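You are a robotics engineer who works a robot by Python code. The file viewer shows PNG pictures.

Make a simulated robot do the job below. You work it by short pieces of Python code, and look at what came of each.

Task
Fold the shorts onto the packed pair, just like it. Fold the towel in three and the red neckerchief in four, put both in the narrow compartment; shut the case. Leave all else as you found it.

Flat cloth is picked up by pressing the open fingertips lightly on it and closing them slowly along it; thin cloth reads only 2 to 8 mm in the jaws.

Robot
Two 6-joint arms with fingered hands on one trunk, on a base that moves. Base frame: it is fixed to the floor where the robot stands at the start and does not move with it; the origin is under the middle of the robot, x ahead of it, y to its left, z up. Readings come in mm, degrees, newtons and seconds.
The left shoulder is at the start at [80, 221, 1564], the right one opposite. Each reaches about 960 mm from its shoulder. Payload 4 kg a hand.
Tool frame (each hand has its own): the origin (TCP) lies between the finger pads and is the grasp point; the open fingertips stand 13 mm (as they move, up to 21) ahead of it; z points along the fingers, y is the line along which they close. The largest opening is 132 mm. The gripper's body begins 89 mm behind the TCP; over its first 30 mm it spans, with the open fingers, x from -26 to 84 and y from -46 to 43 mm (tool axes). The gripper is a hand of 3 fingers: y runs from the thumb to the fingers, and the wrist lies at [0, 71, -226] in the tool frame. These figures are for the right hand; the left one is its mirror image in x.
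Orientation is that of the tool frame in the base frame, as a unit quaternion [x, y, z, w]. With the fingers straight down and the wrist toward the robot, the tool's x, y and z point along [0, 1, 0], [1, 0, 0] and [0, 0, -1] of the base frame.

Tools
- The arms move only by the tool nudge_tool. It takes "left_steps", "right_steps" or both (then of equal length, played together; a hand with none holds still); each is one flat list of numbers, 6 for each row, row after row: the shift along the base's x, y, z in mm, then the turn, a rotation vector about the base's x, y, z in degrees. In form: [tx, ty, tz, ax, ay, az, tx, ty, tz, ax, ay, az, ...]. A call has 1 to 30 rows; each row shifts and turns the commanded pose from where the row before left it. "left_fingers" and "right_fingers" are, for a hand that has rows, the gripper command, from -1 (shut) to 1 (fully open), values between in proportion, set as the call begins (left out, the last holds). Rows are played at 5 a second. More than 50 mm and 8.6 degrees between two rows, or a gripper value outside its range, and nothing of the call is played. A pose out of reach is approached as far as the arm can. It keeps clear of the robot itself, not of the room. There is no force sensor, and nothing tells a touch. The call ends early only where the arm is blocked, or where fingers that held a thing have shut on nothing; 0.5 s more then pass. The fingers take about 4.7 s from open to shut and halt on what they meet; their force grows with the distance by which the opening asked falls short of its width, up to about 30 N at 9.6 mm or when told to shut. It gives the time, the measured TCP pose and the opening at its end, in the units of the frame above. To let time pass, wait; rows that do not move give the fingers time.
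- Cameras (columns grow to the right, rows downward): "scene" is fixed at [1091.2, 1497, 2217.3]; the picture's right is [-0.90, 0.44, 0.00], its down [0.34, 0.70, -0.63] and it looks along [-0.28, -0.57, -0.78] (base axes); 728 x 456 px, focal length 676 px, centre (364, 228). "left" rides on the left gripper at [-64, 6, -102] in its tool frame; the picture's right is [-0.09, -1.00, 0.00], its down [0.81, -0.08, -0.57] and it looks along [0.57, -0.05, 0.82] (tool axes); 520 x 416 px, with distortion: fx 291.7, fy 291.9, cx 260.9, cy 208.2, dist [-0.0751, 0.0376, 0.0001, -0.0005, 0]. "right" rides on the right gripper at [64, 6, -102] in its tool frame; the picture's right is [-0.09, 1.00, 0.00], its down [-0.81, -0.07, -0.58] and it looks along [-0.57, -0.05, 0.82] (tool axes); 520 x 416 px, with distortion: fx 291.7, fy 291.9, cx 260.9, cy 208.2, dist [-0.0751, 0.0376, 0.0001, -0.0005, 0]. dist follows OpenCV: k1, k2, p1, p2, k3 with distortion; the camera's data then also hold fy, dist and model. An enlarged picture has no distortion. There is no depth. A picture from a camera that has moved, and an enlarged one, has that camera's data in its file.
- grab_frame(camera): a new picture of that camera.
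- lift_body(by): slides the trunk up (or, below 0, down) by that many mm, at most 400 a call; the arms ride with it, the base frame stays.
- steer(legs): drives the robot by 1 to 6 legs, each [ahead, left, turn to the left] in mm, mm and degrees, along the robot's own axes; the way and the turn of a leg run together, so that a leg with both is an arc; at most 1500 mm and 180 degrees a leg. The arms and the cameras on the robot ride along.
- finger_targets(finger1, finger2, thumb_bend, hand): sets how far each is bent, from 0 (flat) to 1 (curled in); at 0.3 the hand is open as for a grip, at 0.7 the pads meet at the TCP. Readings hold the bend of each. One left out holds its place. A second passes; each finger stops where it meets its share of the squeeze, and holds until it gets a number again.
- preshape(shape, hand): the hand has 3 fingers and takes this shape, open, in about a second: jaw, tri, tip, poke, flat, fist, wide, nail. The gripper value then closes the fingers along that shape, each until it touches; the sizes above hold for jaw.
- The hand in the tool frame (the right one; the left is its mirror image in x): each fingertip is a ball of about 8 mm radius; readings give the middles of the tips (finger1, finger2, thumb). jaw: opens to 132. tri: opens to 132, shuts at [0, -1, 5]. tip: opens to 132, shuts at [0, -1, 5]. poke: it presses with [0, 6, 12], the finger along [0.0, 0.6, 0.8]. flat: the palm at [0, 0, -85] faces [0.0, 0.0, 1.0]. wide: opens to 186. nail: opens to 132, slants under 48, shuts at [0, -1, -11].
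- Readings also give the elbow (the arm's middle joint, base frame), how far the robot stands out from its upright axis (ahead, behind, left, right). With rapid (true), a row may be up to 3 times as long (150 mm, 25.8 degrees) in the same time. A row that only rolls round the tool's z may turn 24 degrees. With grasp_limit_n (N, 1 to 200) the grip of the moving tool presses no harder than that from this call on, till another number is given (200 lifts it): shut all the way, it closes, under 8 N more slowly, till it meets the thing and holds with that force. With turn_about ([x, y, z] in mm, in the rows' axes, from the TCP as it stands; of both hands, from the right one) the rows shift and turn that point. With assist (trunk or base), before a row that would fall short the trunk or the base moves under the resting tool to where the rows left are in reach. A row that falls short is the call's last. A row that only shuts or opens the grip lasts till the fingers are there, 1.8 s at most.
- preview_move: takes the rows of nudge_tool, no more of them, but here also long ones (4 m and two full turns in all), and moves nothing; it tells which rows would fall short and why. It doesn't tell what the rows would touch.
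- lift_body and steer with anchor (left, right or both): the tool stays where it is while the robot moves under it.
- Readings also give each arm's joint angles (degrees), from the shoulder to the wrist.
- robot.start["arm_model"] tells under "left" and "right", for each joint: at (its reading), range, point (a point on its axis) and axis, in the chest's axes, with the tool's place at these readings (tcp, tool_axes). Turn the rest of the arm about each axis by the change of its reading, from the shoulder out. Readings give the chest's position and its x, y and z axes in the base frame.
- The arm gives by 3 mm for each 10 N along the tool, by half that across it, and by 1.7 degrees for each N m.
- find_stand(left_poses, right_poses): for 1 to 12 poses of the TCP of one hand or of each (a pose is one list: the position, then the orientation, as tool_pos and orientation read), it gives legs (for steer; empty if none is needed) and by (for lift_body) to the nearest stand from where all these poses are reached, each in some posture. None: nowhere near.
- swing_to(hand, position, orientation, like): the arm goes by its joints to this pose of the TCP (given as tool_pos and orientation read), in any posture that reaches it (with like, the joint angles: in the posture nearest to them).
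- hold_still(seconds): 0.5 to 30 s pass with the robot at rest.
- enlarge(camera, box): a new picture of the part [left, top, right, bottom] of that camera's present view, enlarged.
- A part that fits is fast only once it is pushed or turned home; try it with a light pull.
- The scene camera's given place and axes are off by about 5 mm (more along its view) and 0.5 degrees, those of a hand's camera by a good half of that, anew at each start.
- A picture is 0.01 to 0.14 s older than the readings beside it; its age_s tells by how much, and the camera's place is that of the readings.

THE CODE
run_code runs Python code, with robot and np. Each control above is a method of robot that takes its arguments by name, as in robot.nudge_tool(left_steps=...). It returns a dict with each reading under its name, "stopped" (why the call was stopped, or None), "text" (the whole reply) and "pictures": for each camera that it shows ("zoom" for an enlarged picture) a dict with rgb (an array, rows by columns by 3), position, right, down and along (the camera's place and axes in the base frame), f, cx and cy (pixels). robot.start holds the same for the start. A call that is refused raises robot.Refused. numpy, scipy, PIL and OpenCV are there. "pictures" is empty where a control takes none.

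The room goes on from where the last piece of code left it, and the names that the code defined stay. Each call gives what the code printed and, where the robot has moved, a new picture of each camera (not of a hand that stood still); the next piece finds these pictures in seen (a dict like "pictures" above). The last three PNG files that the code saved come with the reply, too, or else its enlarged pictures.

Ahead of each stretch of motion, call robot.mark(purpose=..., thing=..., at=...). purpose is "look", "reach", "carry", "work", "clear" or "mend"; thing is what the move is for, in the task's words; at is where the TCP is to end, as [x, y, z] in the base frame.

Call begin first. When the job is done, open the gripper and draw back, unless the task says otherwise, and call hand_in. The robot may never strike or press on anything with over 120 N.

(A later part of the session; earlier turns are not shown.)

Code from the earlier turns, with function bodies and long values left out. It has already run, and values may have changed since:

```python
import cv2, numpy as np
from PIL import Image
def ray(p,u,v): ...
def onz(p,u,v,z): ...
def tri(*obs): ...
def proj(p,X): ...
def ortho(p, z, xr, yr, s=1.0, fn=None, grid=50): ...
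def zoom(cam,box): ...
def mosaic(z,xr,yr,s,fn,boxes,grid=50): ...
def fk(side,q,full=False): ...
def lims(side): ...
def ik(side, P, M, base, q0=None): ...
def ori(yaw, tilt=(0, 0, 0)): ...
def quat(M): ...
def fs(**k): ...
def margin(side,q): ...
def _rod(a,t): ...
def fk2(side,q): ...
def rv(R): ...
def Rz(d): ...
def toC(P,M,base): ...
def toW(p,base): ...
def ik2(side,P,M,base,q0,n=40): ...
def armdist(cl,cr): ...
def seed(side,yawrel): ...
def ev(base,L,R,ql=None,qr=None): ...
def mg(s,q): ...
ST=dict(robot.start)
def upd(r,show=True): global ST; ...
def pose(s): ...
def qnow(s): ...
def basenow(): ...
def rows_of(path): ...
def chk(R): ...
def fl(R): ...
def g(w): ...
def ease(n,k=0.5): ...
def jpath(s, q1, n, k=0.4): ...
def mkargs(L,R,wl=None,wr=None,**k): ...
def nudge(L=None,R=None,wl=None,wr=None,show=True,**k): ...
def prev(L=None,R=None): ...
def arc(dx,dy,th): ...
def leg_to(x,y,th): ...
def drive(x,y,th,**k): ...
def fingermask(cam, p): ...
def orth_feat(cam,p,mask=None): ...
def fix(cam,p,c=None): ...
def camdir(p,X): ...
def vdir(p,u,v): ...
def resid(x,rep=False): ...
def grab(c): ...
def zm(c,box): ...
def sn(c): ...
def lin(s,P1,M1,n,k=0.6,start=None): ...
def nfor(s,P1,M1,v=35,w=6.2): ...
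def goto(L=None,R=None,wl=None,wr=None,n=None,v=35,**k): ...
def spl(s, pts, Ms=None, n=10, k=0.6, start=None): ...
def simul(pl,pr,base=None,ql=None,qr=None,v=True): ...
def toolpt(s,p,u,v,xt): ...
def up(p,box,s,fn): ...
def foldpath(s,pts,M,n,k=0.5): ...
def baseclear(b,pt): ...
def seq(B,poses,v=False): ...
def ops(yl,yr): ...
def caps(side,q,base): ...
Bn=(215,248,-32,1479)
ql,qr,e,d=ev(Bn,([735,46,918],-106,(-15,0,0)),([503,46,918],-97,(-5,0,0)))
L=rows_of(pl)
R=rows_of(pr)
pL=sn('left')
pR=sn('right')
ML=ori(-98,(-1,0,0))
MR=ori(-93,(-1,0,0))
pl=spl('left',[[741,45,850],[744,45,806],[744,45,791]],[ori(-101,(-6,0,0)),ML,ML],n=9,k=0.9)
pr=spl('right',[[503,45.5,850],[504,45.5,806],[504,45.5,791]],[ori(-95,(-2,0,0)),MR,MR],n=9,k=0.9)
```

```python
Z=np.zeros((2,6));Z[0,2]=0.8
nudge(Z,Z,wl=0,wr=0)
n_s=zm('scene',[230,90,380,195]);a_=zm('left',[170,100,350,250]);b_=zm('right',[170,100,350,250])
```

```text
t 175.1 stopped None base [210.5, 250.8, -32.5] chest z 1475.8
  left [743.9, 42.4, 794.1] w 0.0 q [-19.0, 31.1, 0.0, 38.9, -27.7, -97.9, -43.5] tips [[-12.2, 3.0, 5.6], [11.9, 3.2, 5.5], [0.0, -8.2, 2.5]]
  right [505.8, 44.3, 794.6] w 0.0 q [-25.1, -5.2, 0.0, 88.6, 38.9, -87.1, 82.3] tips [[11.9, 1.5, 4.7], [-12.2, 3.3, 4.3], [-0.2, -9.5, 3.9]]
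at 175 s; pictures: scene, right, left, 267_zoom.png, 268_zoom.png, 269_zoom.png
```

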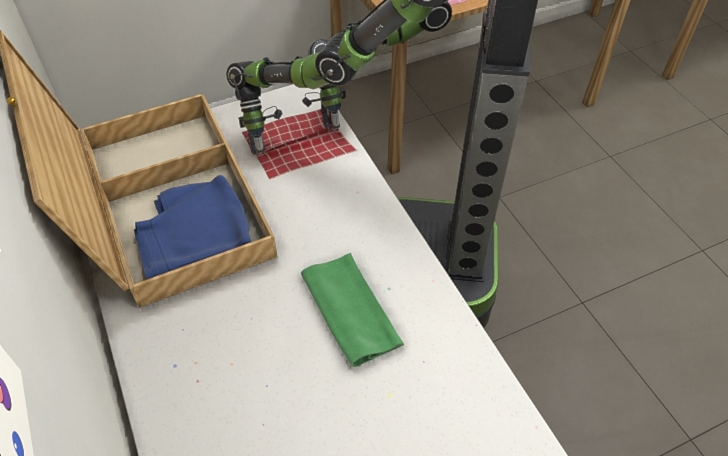

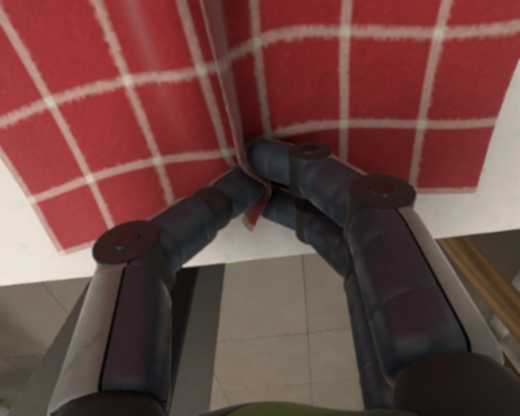

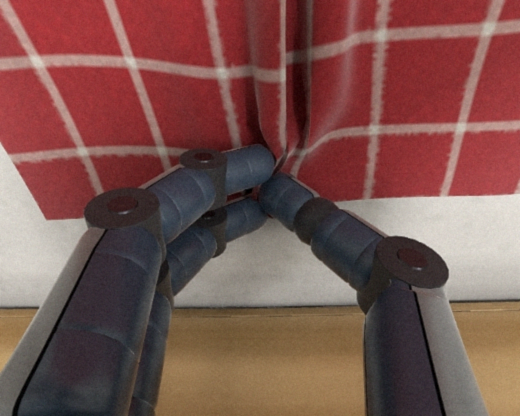

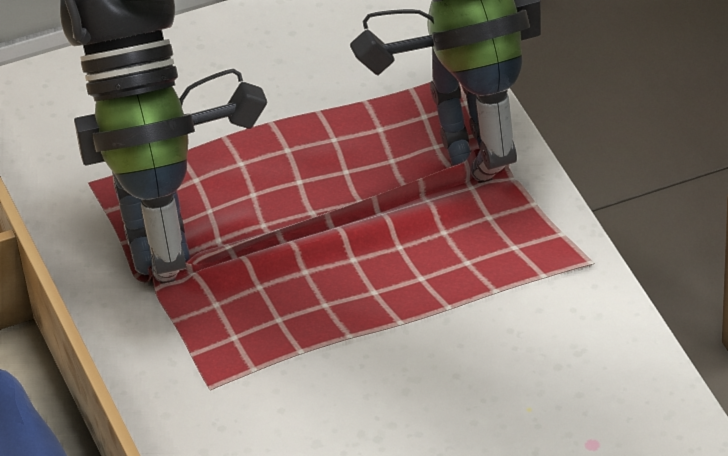

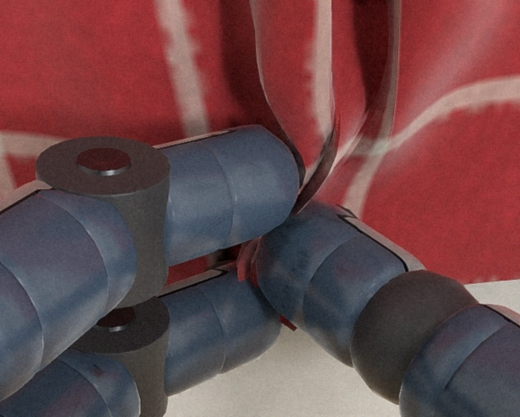

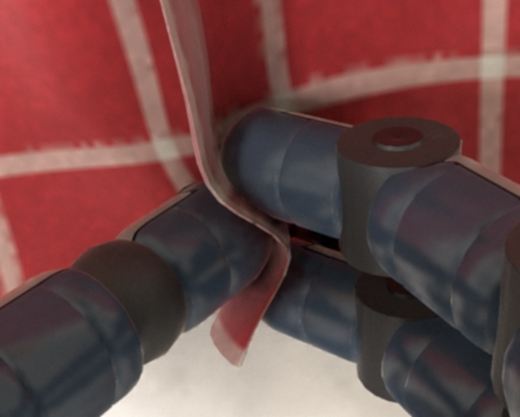

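```python
robot.mark(purpose='work',thing='red neckerchief',at=[742,160,797])
pl=spl('left',[[744,40,850],[744,25,926]],ori(-106,(-18,0,0)),n=9);pr=spl('right',[[505,41,850],[504,25,926]],ori(-96,(-15,0,0)),n=9)
simul(pl,pr)
nudge(rows_of(pl),rows_of(pr))
n_s=zm('scene',[220,70,380,195])
```

```text
err 0.0 gap 64 margins [ 6. 13.] end q [ -15.5   17.    84.6  -22.8 -109.1  -62.4] [ -31.6   -6.1  112.8   25.5 -101.8  101. ]
t 177.5 stopped None base [210.5, 250.8, -32.5] chest z 1475.8
  left [742.5, 26.1, 922.8] w 0.0 q [-16.1, 16.5, 0.0, 85.2, -22.9, -109.3, -61.9] tips [[-12.2, 3.0, 5.6], [11.9, 3.2, 5.5], [-0.8, -7.8, 3.2]]
  right [503.8, 25.2, 923.0] w 0.0 q [-31.3, -6.7, 0.0, 113.2, 25.6, -101.6, 100.8] tips [[11.9, 1.5, 4.7], [-12.2, 3.3, 4.3], [0.2, -7.8, 3.4]]
at 178 s; pictures: scene, right, left, 272_zoom.png
```

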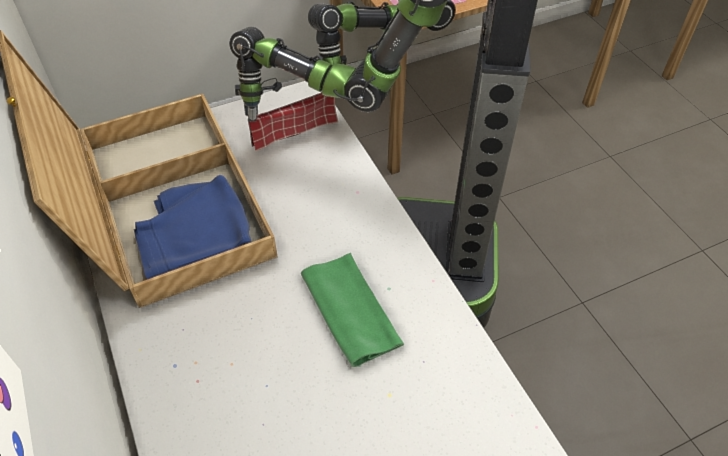

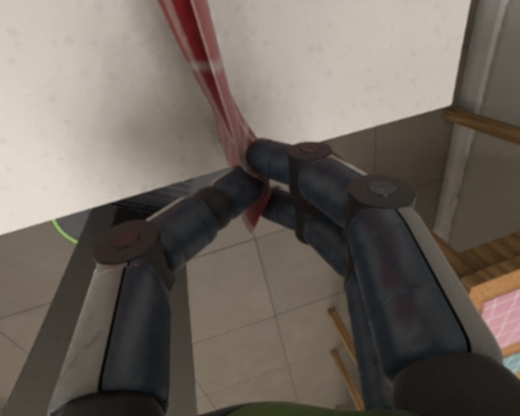

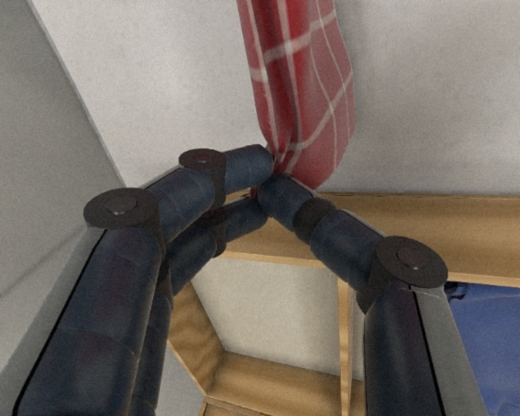

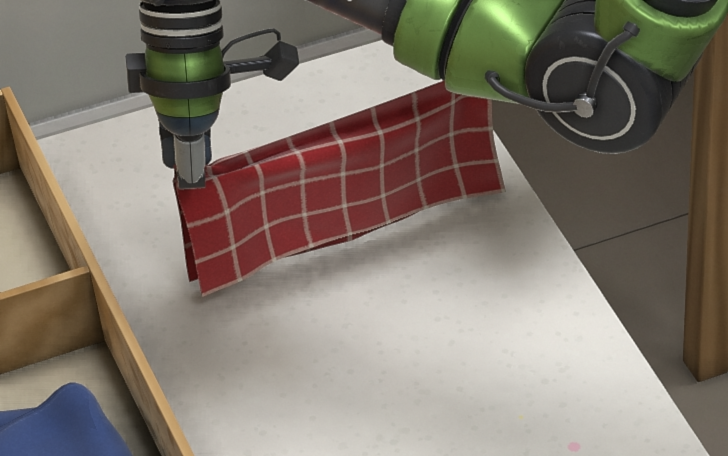

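```python
def ony(p,u,v,y):
    o,d=ray(p,u,v);return o+d*(y-o[1])/d[1]
for uv in [(202,295),(189,281),(505,191),(355,237),(275,262)]:print(uv,[ony(n_s,*uv,y) for y in(10,25,40)])
pL=sn('left');a_=zm('left',[220,0,400,220]);b_=zm('right',[130,0,330,240])
```

```text
(202, 295) [array([745.3,  10. , 757.3]), array([748.8,  25. , 772.1]), array([752.3,  40. , 786.8])]
(189, 281) [array([754.2,  10. , 777.3]), array([757.6,  25. , 791.8]), array([761. ,  40. , 806.4])]
(505, 191) [array([465.9,  10. , 765.6]), array([472.2,  25. , 780.2]), array([478.6,  40. , 794.9])]
(355, 237) [array([606.1,  10. , 767.6]), array([611. ,  25. , 782.2]), array([615.9,  40. , 796.8])]
(275, 262) [array([678.7,  10. , 768.1]), array([682.9,  25. , 782.7]), array([687.1,  40. , 797.4])]
at 183 s; pictures: 274_zoom.png, 275_zoom.png
```

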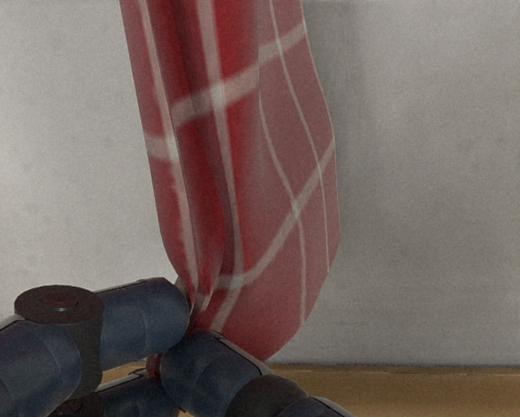

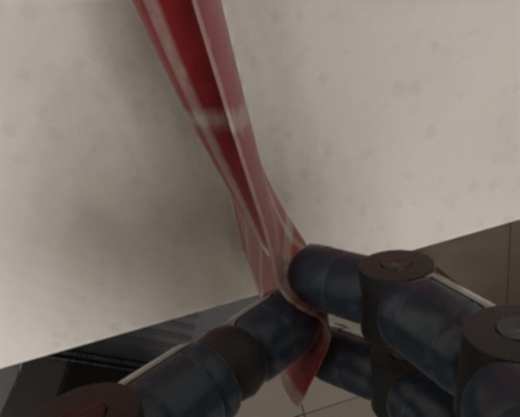

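```python
pl=spl('left',[[744,55,908],[744,108,892],[743,158,848],[742,203,803]],ori(-104,(-22,0,0)),n=18,k=0.5);pr=spl('right',[[504,55,908],[504,108,892],[503,158,848],[502,203,803]],ori(-94,(-22,0,0)),n=18,k=0.5)
simul(pl,pr)
r=robot.preview_move(**mkargs(rows_of(pl),rows_of(pr)));print(r['text'])
if 'every row is in reach' in r['text']:
    nudge(rows_of(pl),rows_of(pr))
    n_s=zm('scene',[230,100,390,225])
```

```text
err 0.1 gap 9 margins [ 6. 13.] end q [  5.2  -1.2  86.9 -19.3 -85.8 -73.4] [-63.5   2.5  82.9  14.6 -74.3 121.8]
every row is in reach
left fingertips at the last pose, as now bent (base frame): [[731.0, 202.0, 799.0], [754.0, 196.0, 802.0], [745.0, 209.0, 798.0]]
right fingertips at the last pose, as now bent (base frame): [[512.0, 199.0, 799.0], [488.0, 199.0, 799.0], [500.0, 209.0, 797.0]]
t 190.9 stopped None base [210.5, 250.8, -32.5] chest z 1475.8
  left [741.9, 203.4, 802.5] w 0.0 q [4.8, -1.3, 0.0, 87.3, -19.2, -86.4, -73.4] tips [[-12.2, 3.0, 5.6], [11.9, 3.2, 5.5], [-0.8, -7.8, 3.2]]
  right [502.4, 203.7, 804.4] w 0.0 q [-63.6, 2.0, 0.0, 84.0, 14.2, -74.5, 122.7] tips [[11.9, 1.5, 4.7], [-12.2, 3.3, 4.3], [0.2, -7.8, 3.4]]
at 192 s; pictures: scene, right, left, 278_zoom.png
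```

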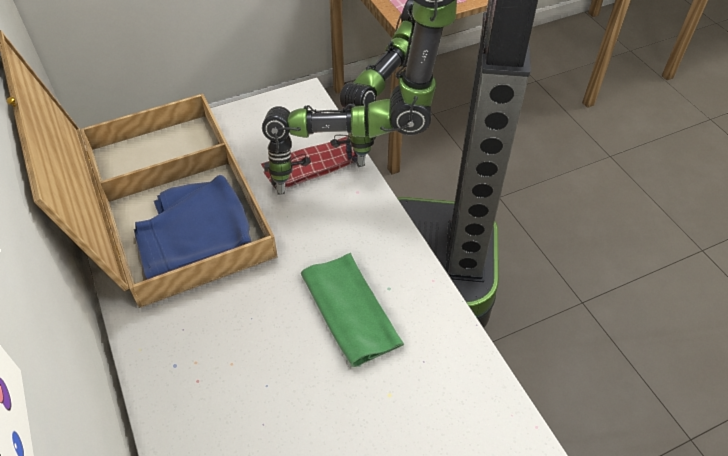

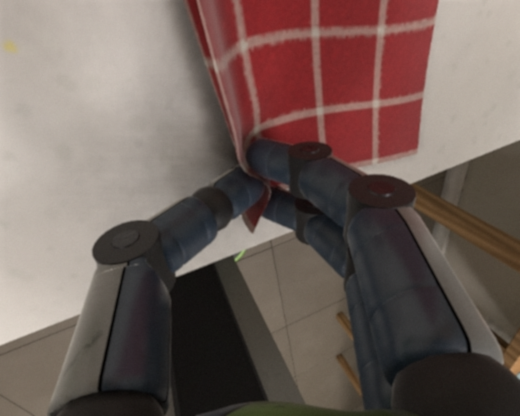

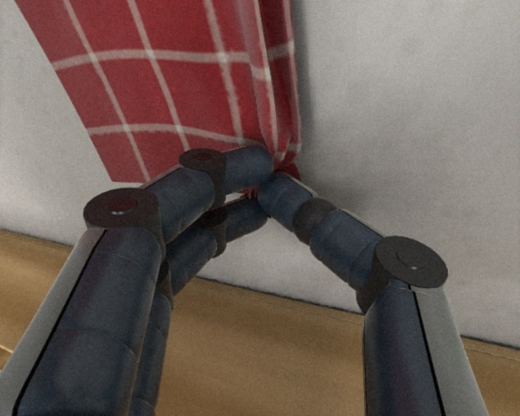

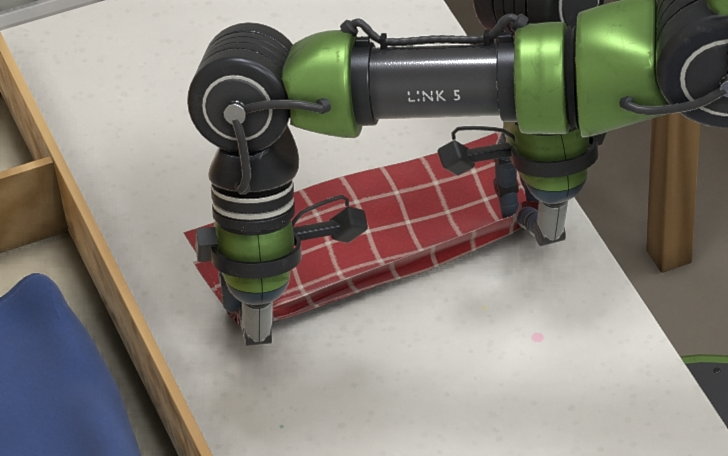

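```python
b=basenow()
ql,qr,e,d=ev(b,([621,200,793],-192,(0,0,0)),([621,103,793],-160,(0,0,0)));print(ql,qr,e,d)
for P,t in (([750,925],-10),([640,803],-20)):print(ev(b,([P[0],200,P[1]],-192,(0,t,0)),([P[0],103,P[1]],-160,(0,t,0)),ql,qr))
pl=spl('left',[[742,205,822],[725,215,865],[670,215,885],[625,205,872]],[ori(-104,(-22,0,0)),ori(-118,(-17,0,0)),ori(-160,(-6,0,0)),ori(-192)],n=19,k=0.6);pl=[pl[0]]*2+pl
pr=spl('right',[[502,203,824],[515,180,865],[570,125,885],[619,100,872]],[ori(-94,(-22,0,0)),ori(-104,(-17,0,0)),ori(-137,(-6,0,0)),ori(-160)],n=19,k=0.6);pr=[pr[0]]*2+pr
simul(pl,pr);print(chk(rows_of(pl)),chk(rows_of(pr)))
r=robot.preview_move(**mkargs(rows_of(pl),rows_of(pr)));print(r['text'])
```

```text
[ -16.7  -20.5  101.   -29.9  -51.  -129.9] [-41.    4.2  77.4  11.  -42.9 163.1] 0.005154738479175434 21.00001218012497
(array([  -3.5,  -11.8,  113.6,  -23.4,  -57.5, -152.2]), array([-39.4,  16.8,  80.6,  10.1, -48.9, 162.4]), np.float64(0.011213646861156962), np.float64(21.005025073464438))
(array([ -28.2,  -23.7,   98.4,  -62.7,  -49.7, -100.5]), array([-42.3,  -3. ,  81. ,  13.1, -19.6, 157.2]), np.float64(0.03572696090966373), np.float64(20.974630910837845))
err 0.1 gap 6 margins [25.  6.] end q [ -15.1  -22.6  115.9  -25.1  -61.6 -138.6] [-40.6   2.1  93.1   9.3 -56.4 165.7]
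(np.float64(12.29422502166208), np.float64(8.77780855664834)) (np.float64(14.466333213576279), np.float64(6.069545988991704))
every row is in reach
left fingertips at the last pose, as now bent (base frame): [[626.0, 217.0, 868.0], [621.0, 194.0, 869.0], [634.0, 203.0, 870.0]]
right fingertips at the last pose, as now bent (base frame): [[620.0, 88.0, 866.0], [609.0, 110.0, 866.0], [624.0, 102.0, 867.0]]
at 196 s; pictures: scene
```

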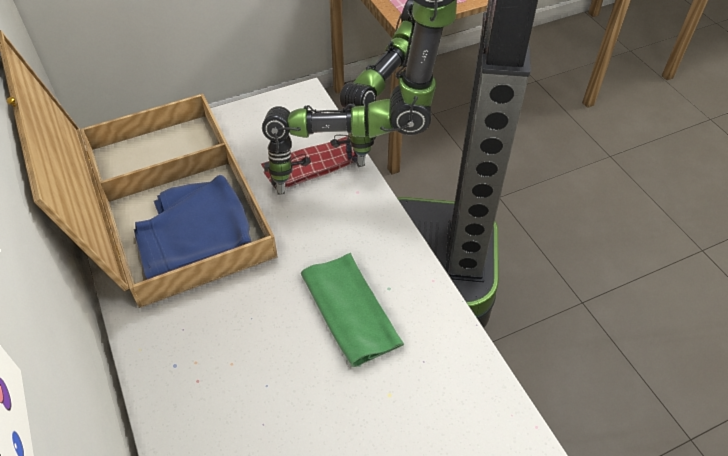

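```python
pl=spl('left',[[742,205,822],[730,218,865],[680,222,885],[625,208,872]],[ori(-104,(-22,0,0)),ori(-121,(-17,0,0)),ori(-156,(-6,0,0)),ori(-192)],n=19,k=0.5);pl=[pl[0]]*2+pl
pr=spl('right',[[502,203,824],[512,175,865],[565,118,885],[619,98,872]],[ori(-94,(-22,0,0)),ori(-106,(-17,0,0)),ori(-137,(-6,0,0)),ori(-160)],n=19,k=0.5);pr=[pr[0]]*2+pr
simul(pl,pr);print(chk(rows_of(pl)),chk(rows_of(pr)))
robot.mark(purpose='reach',thing='red neckerchief',at=[621,200,793])
nudge(rows_of(pl),rows_of(pr),wl=42,wr=42)
n_s=zm('scene',[230,100,390,225])
mosaic(782,(440,800),(20,290),2,'o1.png',[n_s],grid=20)
mosaic(782,(440,800),(20,290),2,'o2.png',[sn('left')],grid=20)
mosaic(782,(440,800),(20,290),2,'o3.png',[sn('right')],grid=20)
Image.fromarray(np.hstack([np.array(Image.open(f'o{i}.png')) for i in(1,2,3)])).save('oo.png')
import os
for i in(1,2,3):os.remove(f'o{i}.png')
```

```text
err 0.1 gap 6 margins [26.  7.] end q [ -14.6  -22.9  116.1  -24.9  -61.3 -139.1] [-40.3   2.1  93.2   9.5 -56.4 165.3]
(np.float64(12.340243117967265), np.float64(7.953378514777133)) (np.float64(14.297624288481808), np.float64(5.635017315787888))
t 202.5 stopped None base [210.5, 250.8, -32.5] chest z 1475.8
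  left [627.4, 208.5, 873.4] w 42.0 q [-14.2, -23.2, 0.0, 116.7, -23.8, -60.6, -140.0] tips [[-11.8, 28.8, 4.6], [12.1, 28.4, 4.2], [0.0, -29.8, 3.5]]
  right [617.5, 97.6, 870.4] w 42.5 q [-39.9, 1.5, 0.0, 94.0, 9.7, -56.8, 164.9] tips [[11.8, 29.0, 4.4], [-11.8, 28.5, 5.1], [0.3, -29.7, 3.8]]
at 202 s; pictures: scene, right, left, oo.png
```

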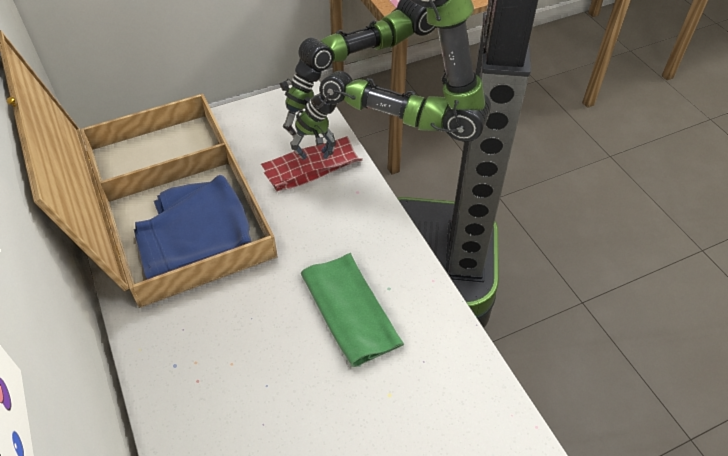

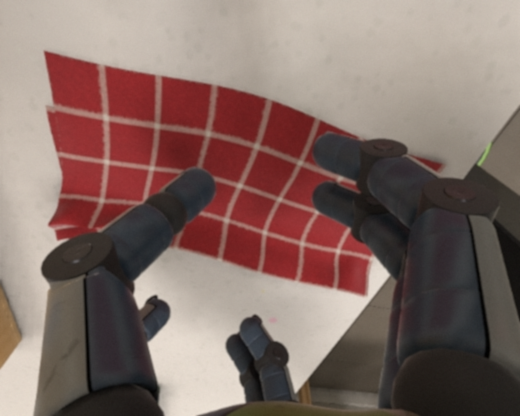

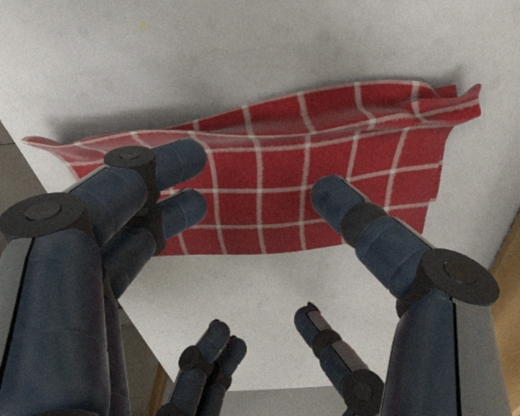

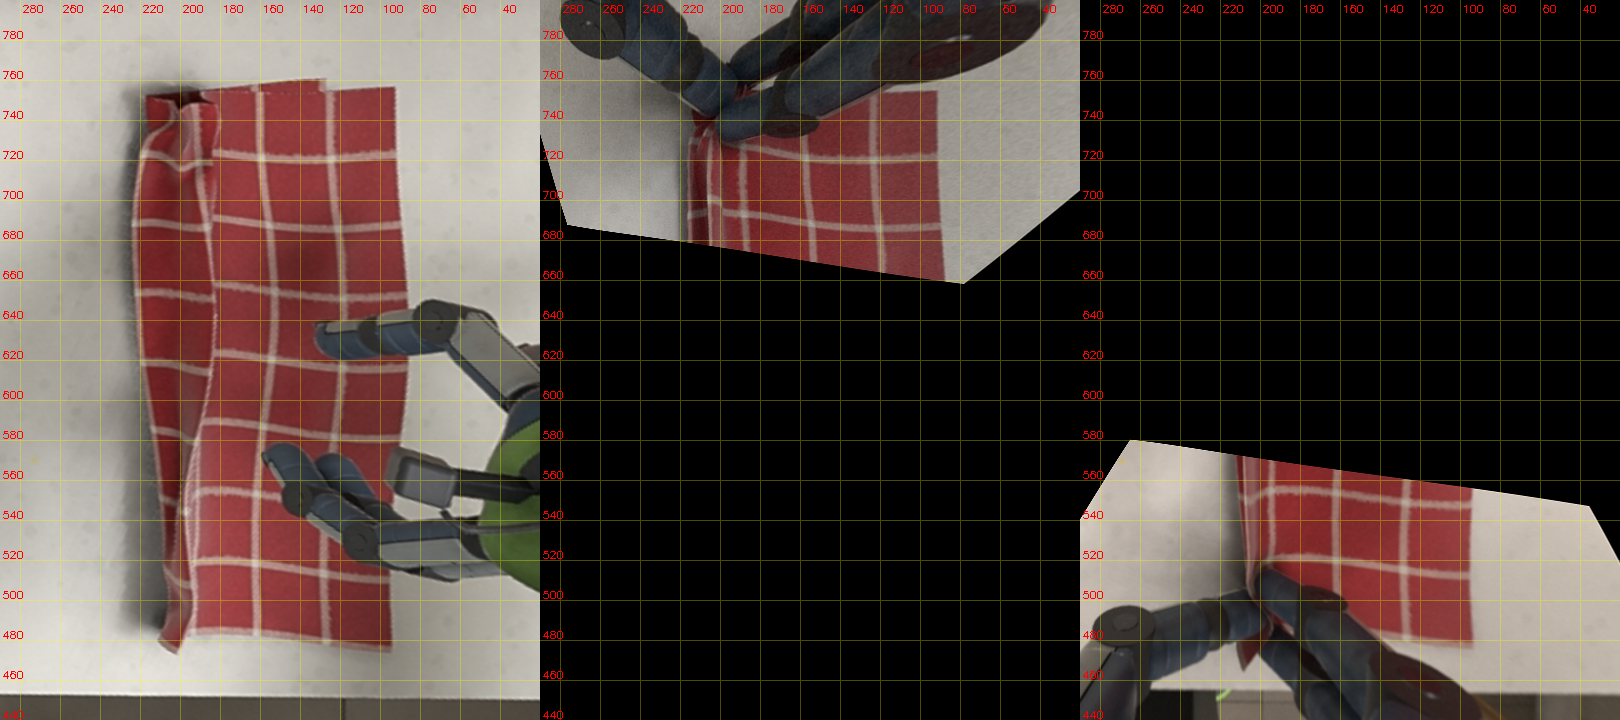

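```python
pL=sn('left');pR=sn('right')
a_=zm('left',[280,50,500,226]);a2=zm('left',[10,60,260,260]);d1=zm('scene',[255,155,325,200])
Image.fromarray(cv2.resize(a_['rgb'],None,fx=1.7,fy=1.7,interpolation=cv2.INTER_CUBIC)).save('u1.png')
Image.fromarray(cv2.resize(a2['rgb'],None,fx=1.7,fy=1.7,interpolation=cv2.INTER_CUBIC)).save('u2.png')
Image.fromarray(d1['rgb']).save('u3.png')
```

```text
at 202 s; pictures: u1.png, u2.png, u3.png
```

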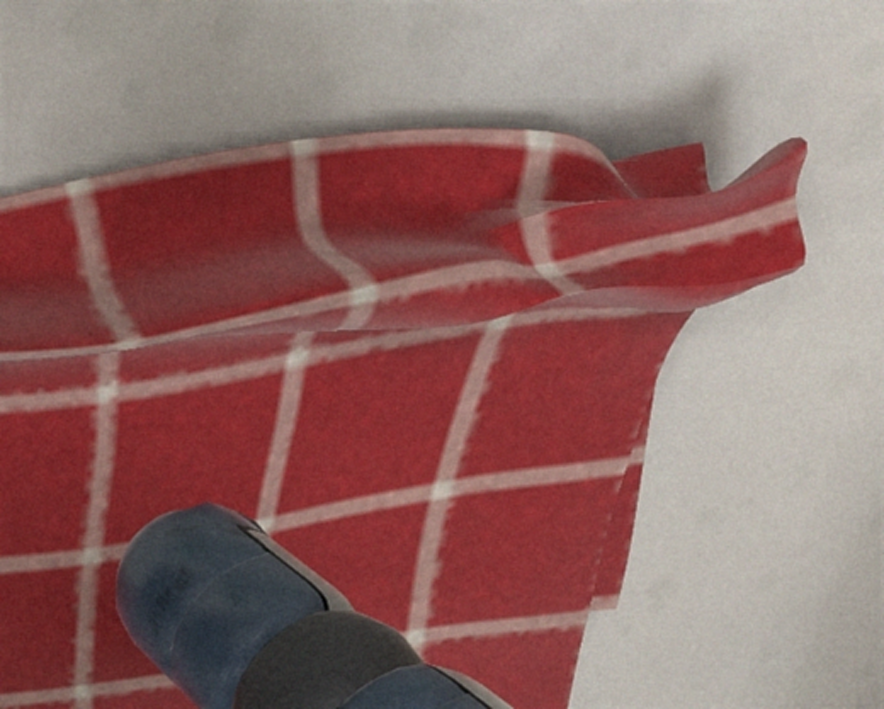

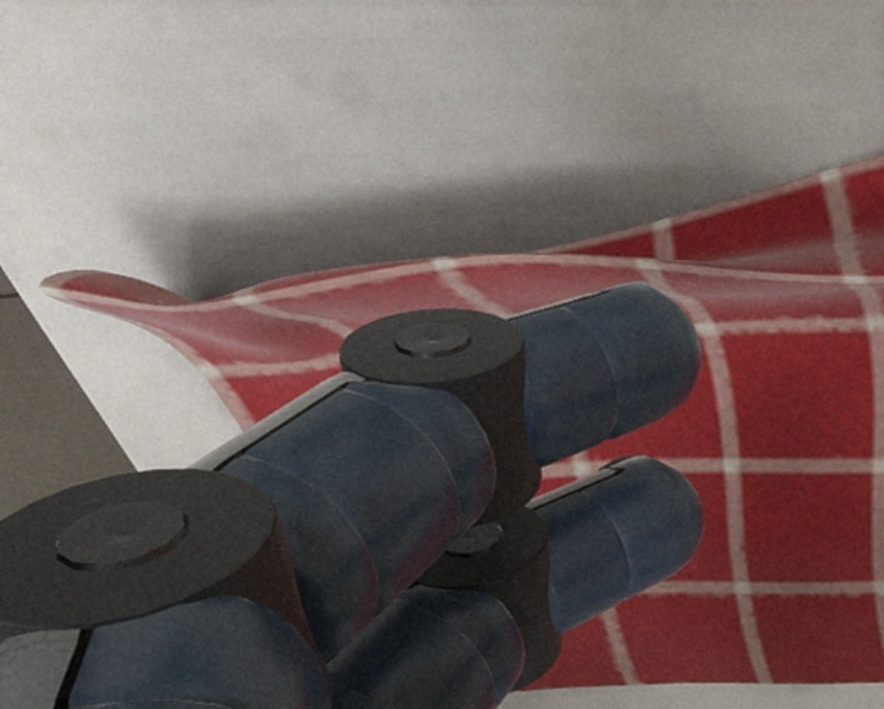

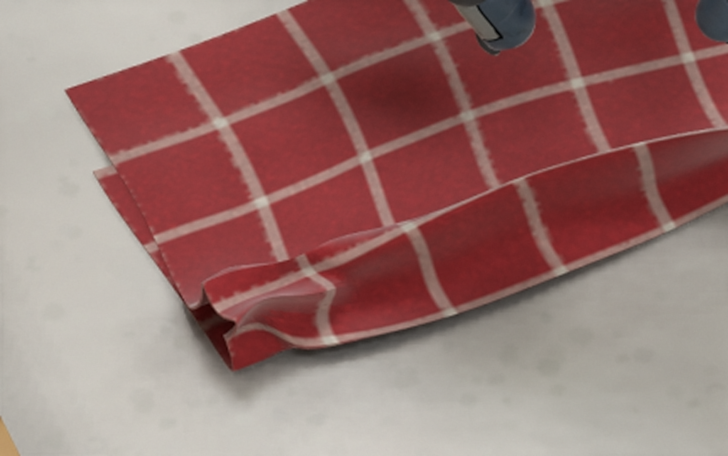

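```python
d2=zm('scene',[315,135,385,180])
print(tri((d1,315,268),(a_,552/1.7,272/1.7)),tri((d1,408,228),(a_,365/1.7,295/1.7)),tri((d1,521,180),(a_,125/1.7,345/1.7)),tri((d1,212,308),(a_,797/1.7,208/1.7)))
print('lower fold',tri((d1,452,312),(a_,303/1.7,143/1.7)),tri((d1,327,343),(a_,540/1.7,135/1.7)))
print('near',tri((pR,340,253),(a2,445/1.7,264/1.7)),tri((pR,367,258),(a2,245/1.7,298/1.7)))
b_=zm('right',[230,170,400,306])
```

```text
(array([721.8, 205.4, 799.7]), [1.3, 1.3]) (array([693.2, 206.3, 803.3]), [0.8, 0.8]) (array([657.3, 203. , 803.5]), [0.7, 0.7]) (array([753.9, 210.9, 802.7]), [0.5, 0.5])
lower fold (array([688.4, 223.6, 782.8]), [0.6, 0.6]) (array([724.8, 220.2, 783.3]), [0.4, 0.4])
near (array([523. , 203.4, 772. ]), [11.5, 11.5]) (array([486.5, 203.7, 772.9]), [4.4, 4.4])
at 202 s; pictures: 288_zoom.png, 289_zoom.png
```

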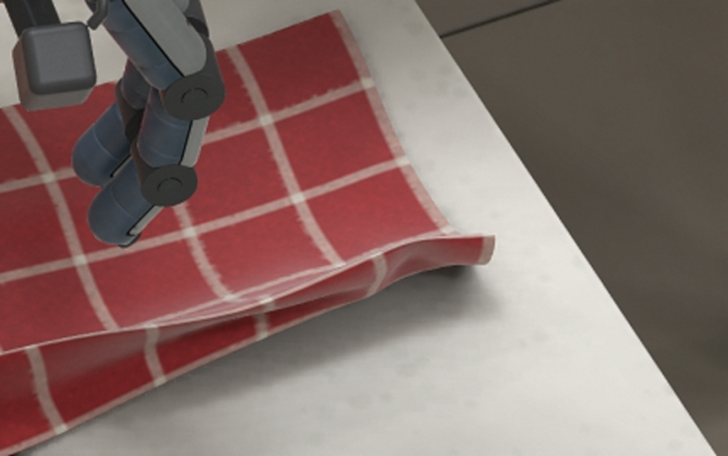

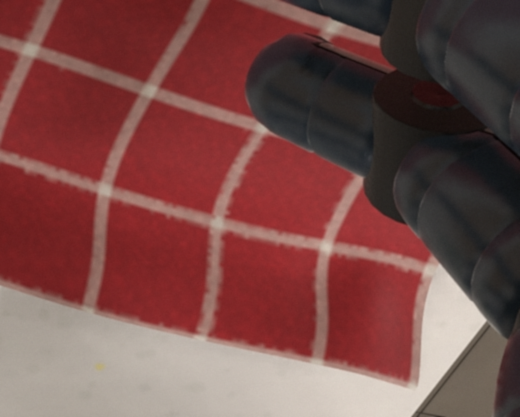

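```python
print(tri((b_,318,362),(d2,378,253),(a2,245/1.7,298/1.7)),tri((b_,205,337),(d2,265,297),(a2,445/1.7,264/1.7)),tri((b_,414,385),(d2,492,237),(a2,42/1.7,287/1.7)))
robot.mark(purpose='mend',thing='red neckerchief',at=[722,208,798])
drive(220,345,-32.5)
```

```text
(array([518. , 217.7, 808.6]), [0.4, 0.7, 0.7]) (array([553.2, 218. , 806.5]), [0.4, 0.4, 0.3]) (array([483.5, 223.2, 806.1]), [0.2, 0.8, 1.0])
t 204.5 stopped None base [225.1, 346.1, -32.3] chest z 1475.8
  left [637.7, 301.0, 873.0] w 42.0 q [-14.3, -23.1, 0.0, 116.6, -23.8, -60.7, -139.9] tips [[-11.8, 28.8, 4.6], [12.1, 28.4, 4.2], [0.0, -29.8, 3.5]]
  right [627.7, 190.2, 870.7] w 42.5 q [-39.9, 1.5, 0.0, 94.1, 9.7, -56.9, 165.0] tips [[11.8, 29.0, 4.4], [-11.8, 28.5, 5.1], [0.3, -29.7, 3.8]]
at 205 s; pictures: scene, right, left
```

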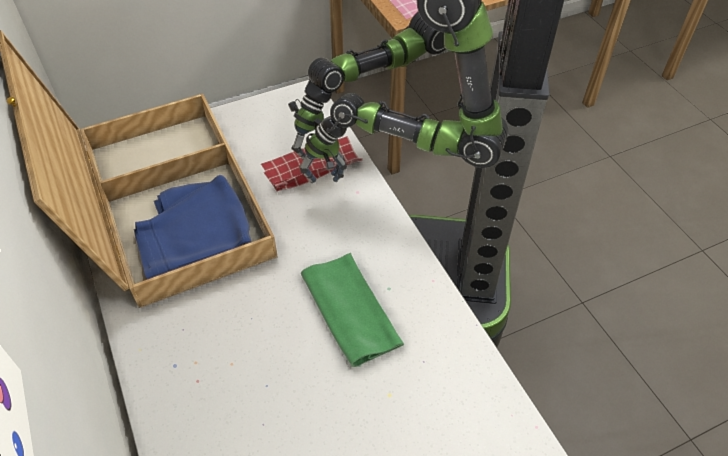

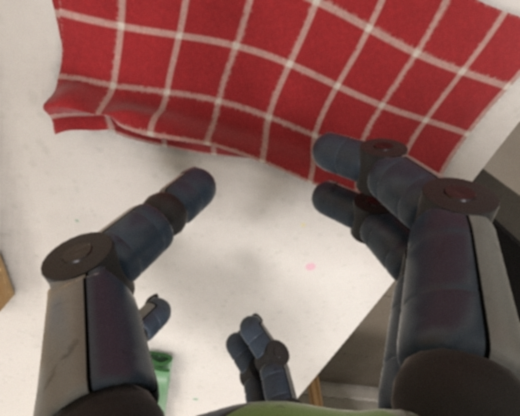

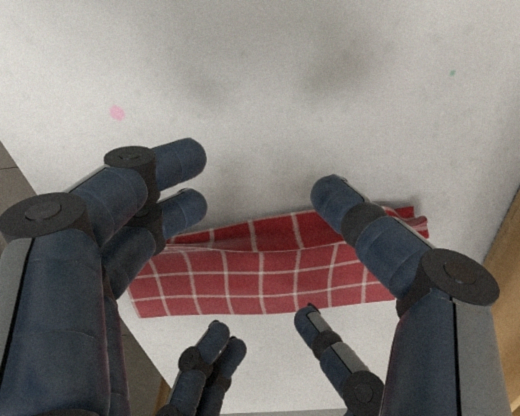

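```python
ML=ori(-97,(-1,0,0));MR=ori(-93,(-1,0,0))
pl=spl('left',[[675,275,875],[708,222,850],[712,205,820],[712,205,798.5]],[ori(-160),ori(-112),ML,ML],n=19,k=0.6)
pr=spl('right',[[570,190,872],[520,210,850],[512,216,822],[512,216,801.5]],[ori(-132),ori(-102),MR,MR],n=19,k=0.6)
simul(pl,pr);print(chk(rows_of(pl)),chk(rows_of(pr)))
r=robot.preview_move(**mkargs(rows_of(pl),rows_of(pr)));print(r['text'])
if 'every row is in reach' in r['text'] and chk(rows_of(pl))[1]<8.6:
    nudge(rows_of(pl),rows_of(pr),wl=36,wr=36)
```

```text
err 0.1 gap 18 margins [5. 7.] end q [ -17.9   13.6   66.4  -28.7 -106.9  -48.6] [-38.1  -6.2  90.5  39.2 -80.1  93.3]
(np.float64(11.925817847795848), np.float64(8.246498960659746)) (np.float64(12.042254565299618), np.float64(5.8578489798157465))
every row is in reach
left fingertips at the last pose, as now bent (base frame): [[696.0, 179.0, 794.0], [720.0, 176.0, 794.0], [715.0, 236.0, 794.0]]
right fingertips at the last pose, as now bent (base frame): [[522.0, 187.0, 797.0], [498.0, 188.0, 797.0], [513.0, 247.0, 797.0]]
t 208.8 stopped None base [225.1, 346.1, -32.3] chest z 1475.8
  left [711.7, 205.8, 798.2] w 36.3 q [-17.7, 13.4, 0.0, 67.1, -29.0, -107.0, -49.1] tips [[-12.3, 25.7, 5.0], [12.3, 26.3, 4.8], [-0.1, -27.0, 4.5]]
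  right [511.7, 216.5, 801.8] w 37.1 q [-38.5, -6.1, 0.0, 90.8, 38.9, -79.9, 93.6] tips [[11.8, 25.7, 5.3], [-12.1, 26.8, 5.0], [-0.1, -26.5, 3.7]]
at 209 s; pictures: scene, right, left
```

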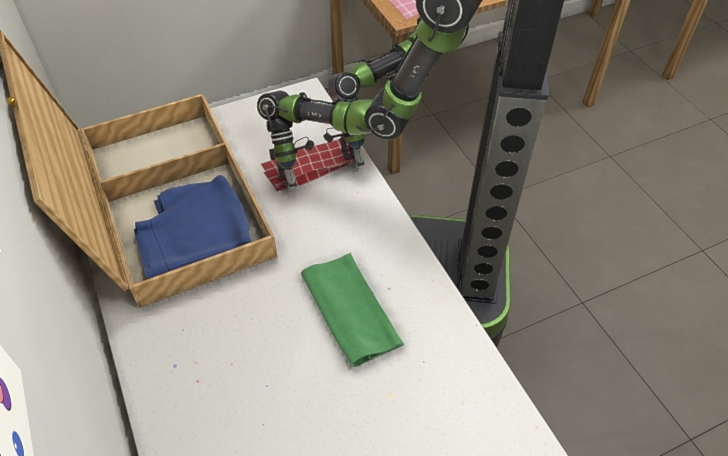

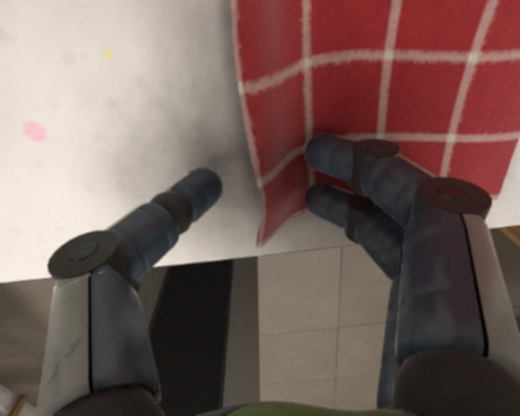

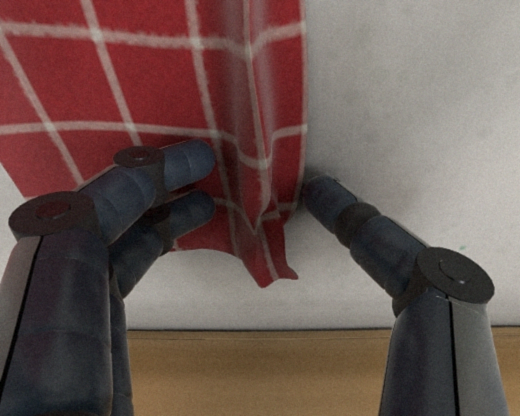

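```python
Z=np.zeros((2,6));Zl=Z.copy();Zl[0,2]=3;Zl[0,1]=1
nudge(Zl,Z,wl=0,wr=0)
a_=zm('left',[170,0,370,300]);b_=zm('right',[170,60,370,260])
```

```text
t 209.9 stopped None base [225.1, 346.1, -32.3] chest z 1475.8
  left [711.8, 206.7, 801.2] w 13.7 q [-17.6, 13.1, 0.0, 68.0, -29.1, -107.5, -49.5] tips [[-12.1, 13.8, 5.5], [11.6, 13.7, 4.4], [0.9, -16.8, 4.1]]
  right [511.8, 216.5, 801.7] w 17.4 q [-38.5, -6.1, 0.0, 90.8, 38.9, -79.8, 93.6] tips [[11.5, 16.5, 5.0], [-12.2, 15.6, 5.8], [0.1, -16.4, 2.8]]
at 211 s; pictures: scene, right, left, 296_zoom.png, 297_zoom.png
```

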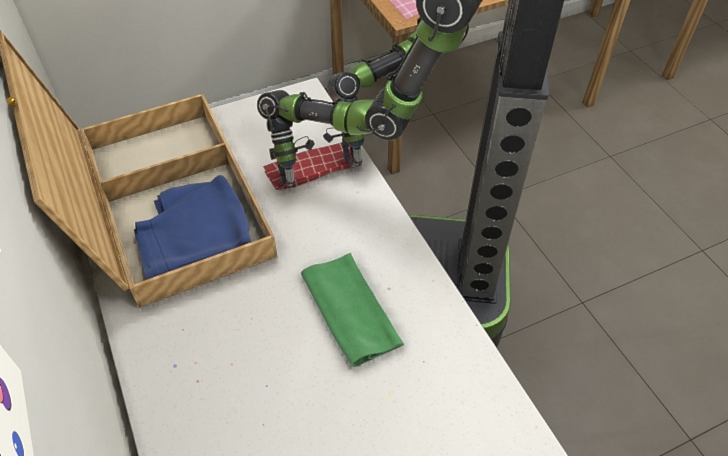

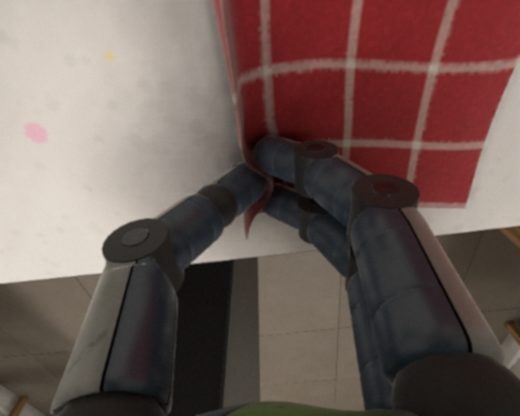

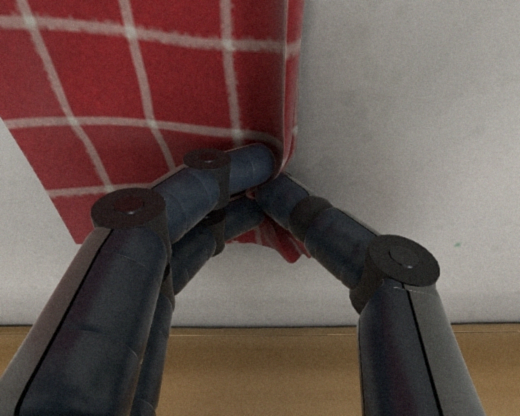

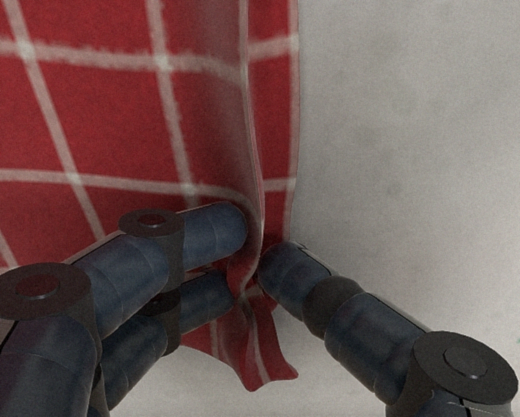

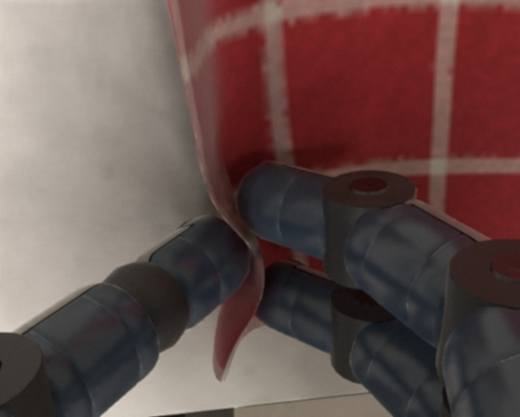

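```python
nudge(np.zeros((1,6)),np.zeros((1,6)),show=False) if False else None
pl=spl('left',[[714,175,848],[716,143,893],[716,152,900],[716,180,896]],[ori(-101,(-10,0,0)),ori(-104,(-18,0,0)),ori(-104,(-20,0,0)),ori(-104,(-22,0,0))],n=14,k=0.5)
pr=spl('right',[[513,180,848],[514,143,893],[514,152,900],[514,180,896]],[ori(-94,(-10,0,0)),ori(-95,(-18,0,0)),ori(-95,(-20,0,0)),ori(-95,(-22,0,0))],n=14,k=0.5)
simul(pl,pr)
nudge(rows_of(pl),rows_of(pr))
n_s=zm('scene',[240,110,390,215])
```

```text
err 0.0 gap 24 margins [ 7. 19.] end q [ -12.8    3.9   96.6  -19.1 -105.7  -61.5] [-46.4  -5.8 107.4  16.6 -93.8 110.7]
t 218.7 stopped None base [225.1, 346.1, -32.3] chest z 1475.8
  left [714.3, 179.8, 895.8] w 0.0 q [-12.9, 3.8, 0.0, 97.1, -19.5, -106.0, -61.4] tips [[-12.2, 2.8, 6.7], [11.4, 3.9, 6.2], [0.5, -6.9, 4.7]]
  right [516.1, 179.8, 896.6] w 0.0 q [-46.3, -5.4, 0.0, 107.4, 16.8, -93.9, 110.6] tips [[12.5, 3.0, 6.5], [-13.0, 4.9, 5.7], [0.1, -6.0, 4.6]]
at 220 s; pictures: scene, right, left, 300_zoom.png
```

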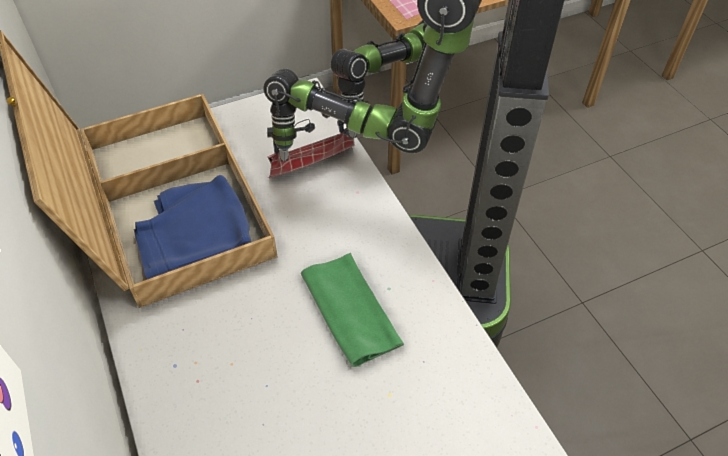

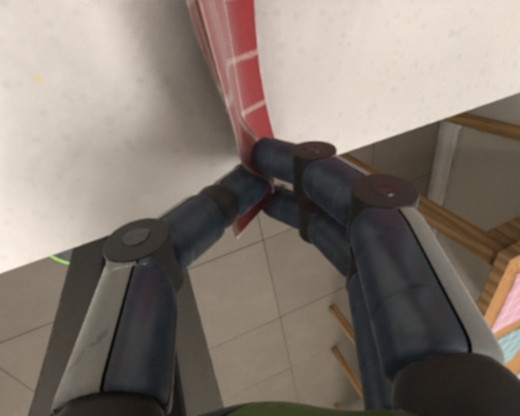

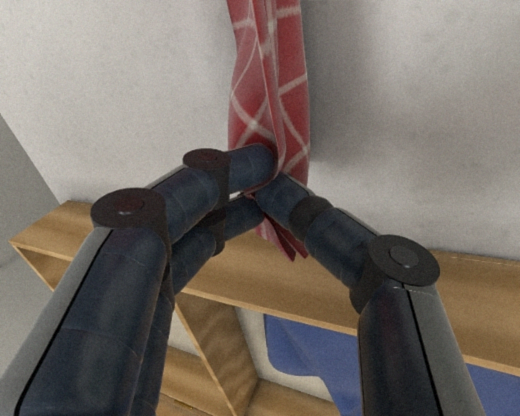

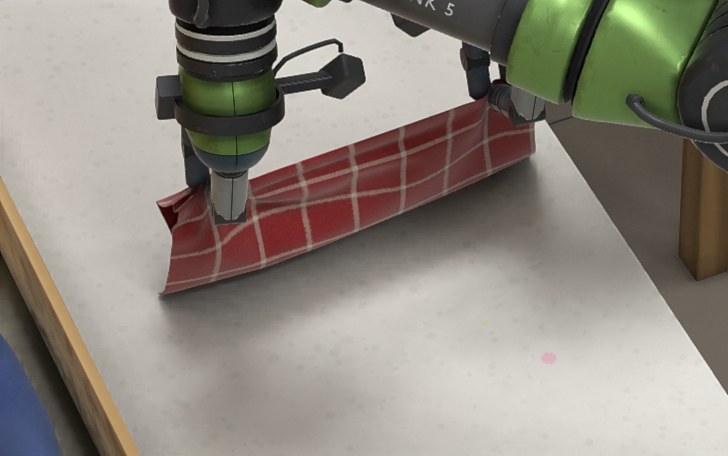

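```python
a_=zm('left',[190,0,370,144]);d1=zm('scene',[258,140,328,190]);a3=zm('left',[200,130,360,290])
```

```text
at 225 s; pictures: 302_zoom.png, 303_zoom.png, 304_zoom.png
```

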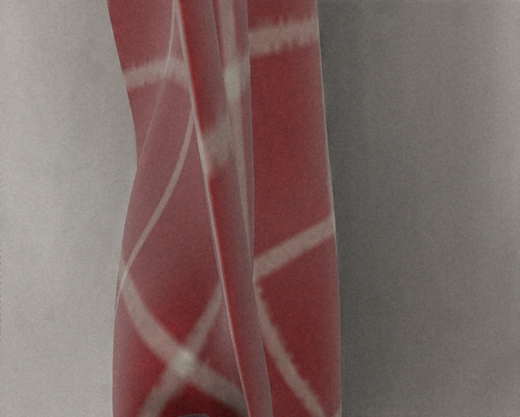

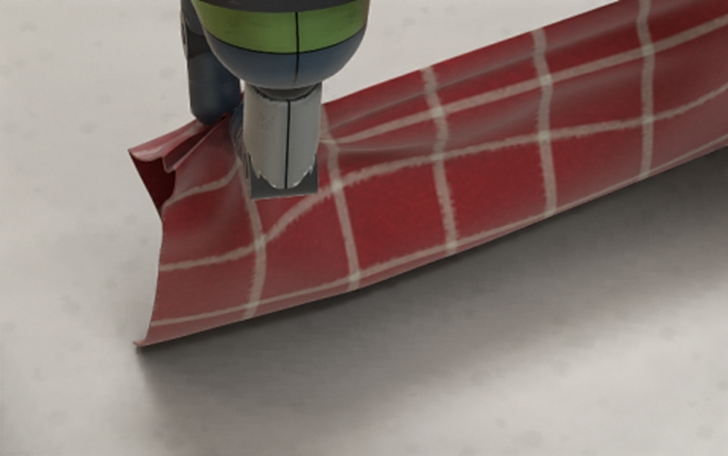

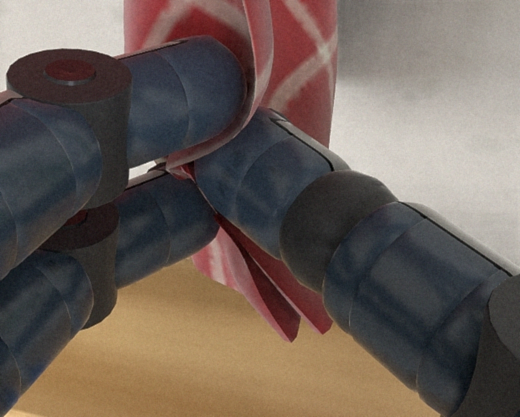

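```python
print(onz(d1,137,346,780),tri((d1,337,187),(a_,255,278)),tri((d1,354,277),(a_,334,222)))
pl=spl('left',[[715,215,889],[715,262,850],[715,312,804]],ori(-102,(-38,0,0)),n=16,k=0.5)
pr=spl('right',[[515,215,889],[515,262,850],[515,312,804]],ori(-94,(-38,0,0)),n=16,k=0.5)
simul(pl,pr)
r=robot.preview_move(**mkargs(rows_of(pl),rows_of(pr)));print(r['text'])
if 'every row is in reach' in r['text']:
    nudge(rows_of(pl),rows_of(pr))
    n_s=zm('scene',[250,125,400,230])
    mosaic(782,(440,800),(120,390),2,'o1.png',[n_s],grid=20)
```

```text
[755.9 154.7 780. ] (array([690. , 173.4, 840.7]), [0.6, 0.6]) (array([689.5, 178.8, 804.9]), [0.5, 0.5])
err 0.1 gap -33 margins [ 9. 21.] end q [ 14.5 -10.7  94.1  -3.8 -76.7 -80.9] [-72.3  10.1  71.2  -0.  -78.2 133.1]
right hand would fall short: row 13, 14, 15, 16 (row 13: the arm would meet the other arm; short by 6.0 mm and 1.0 degrees; the last pose is in reach with the trunk moved by 50.0 mm; with assist the robot looks for a place from which the rows are in reach)
left fingertips at the last pose, as now bent (base frame): [[704.0, 308.0, 800.0], [727.0, 304.0, 804.0], [718.0, 315.0, 798.0]]
right fingertips at the last pose, as now bent (base frame): [[524.0, 305.0, 801.0], [500.0, 305.0, 801.0], [513.0, 314.0, 796.0]]
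at 229 s; pictures: scene
```

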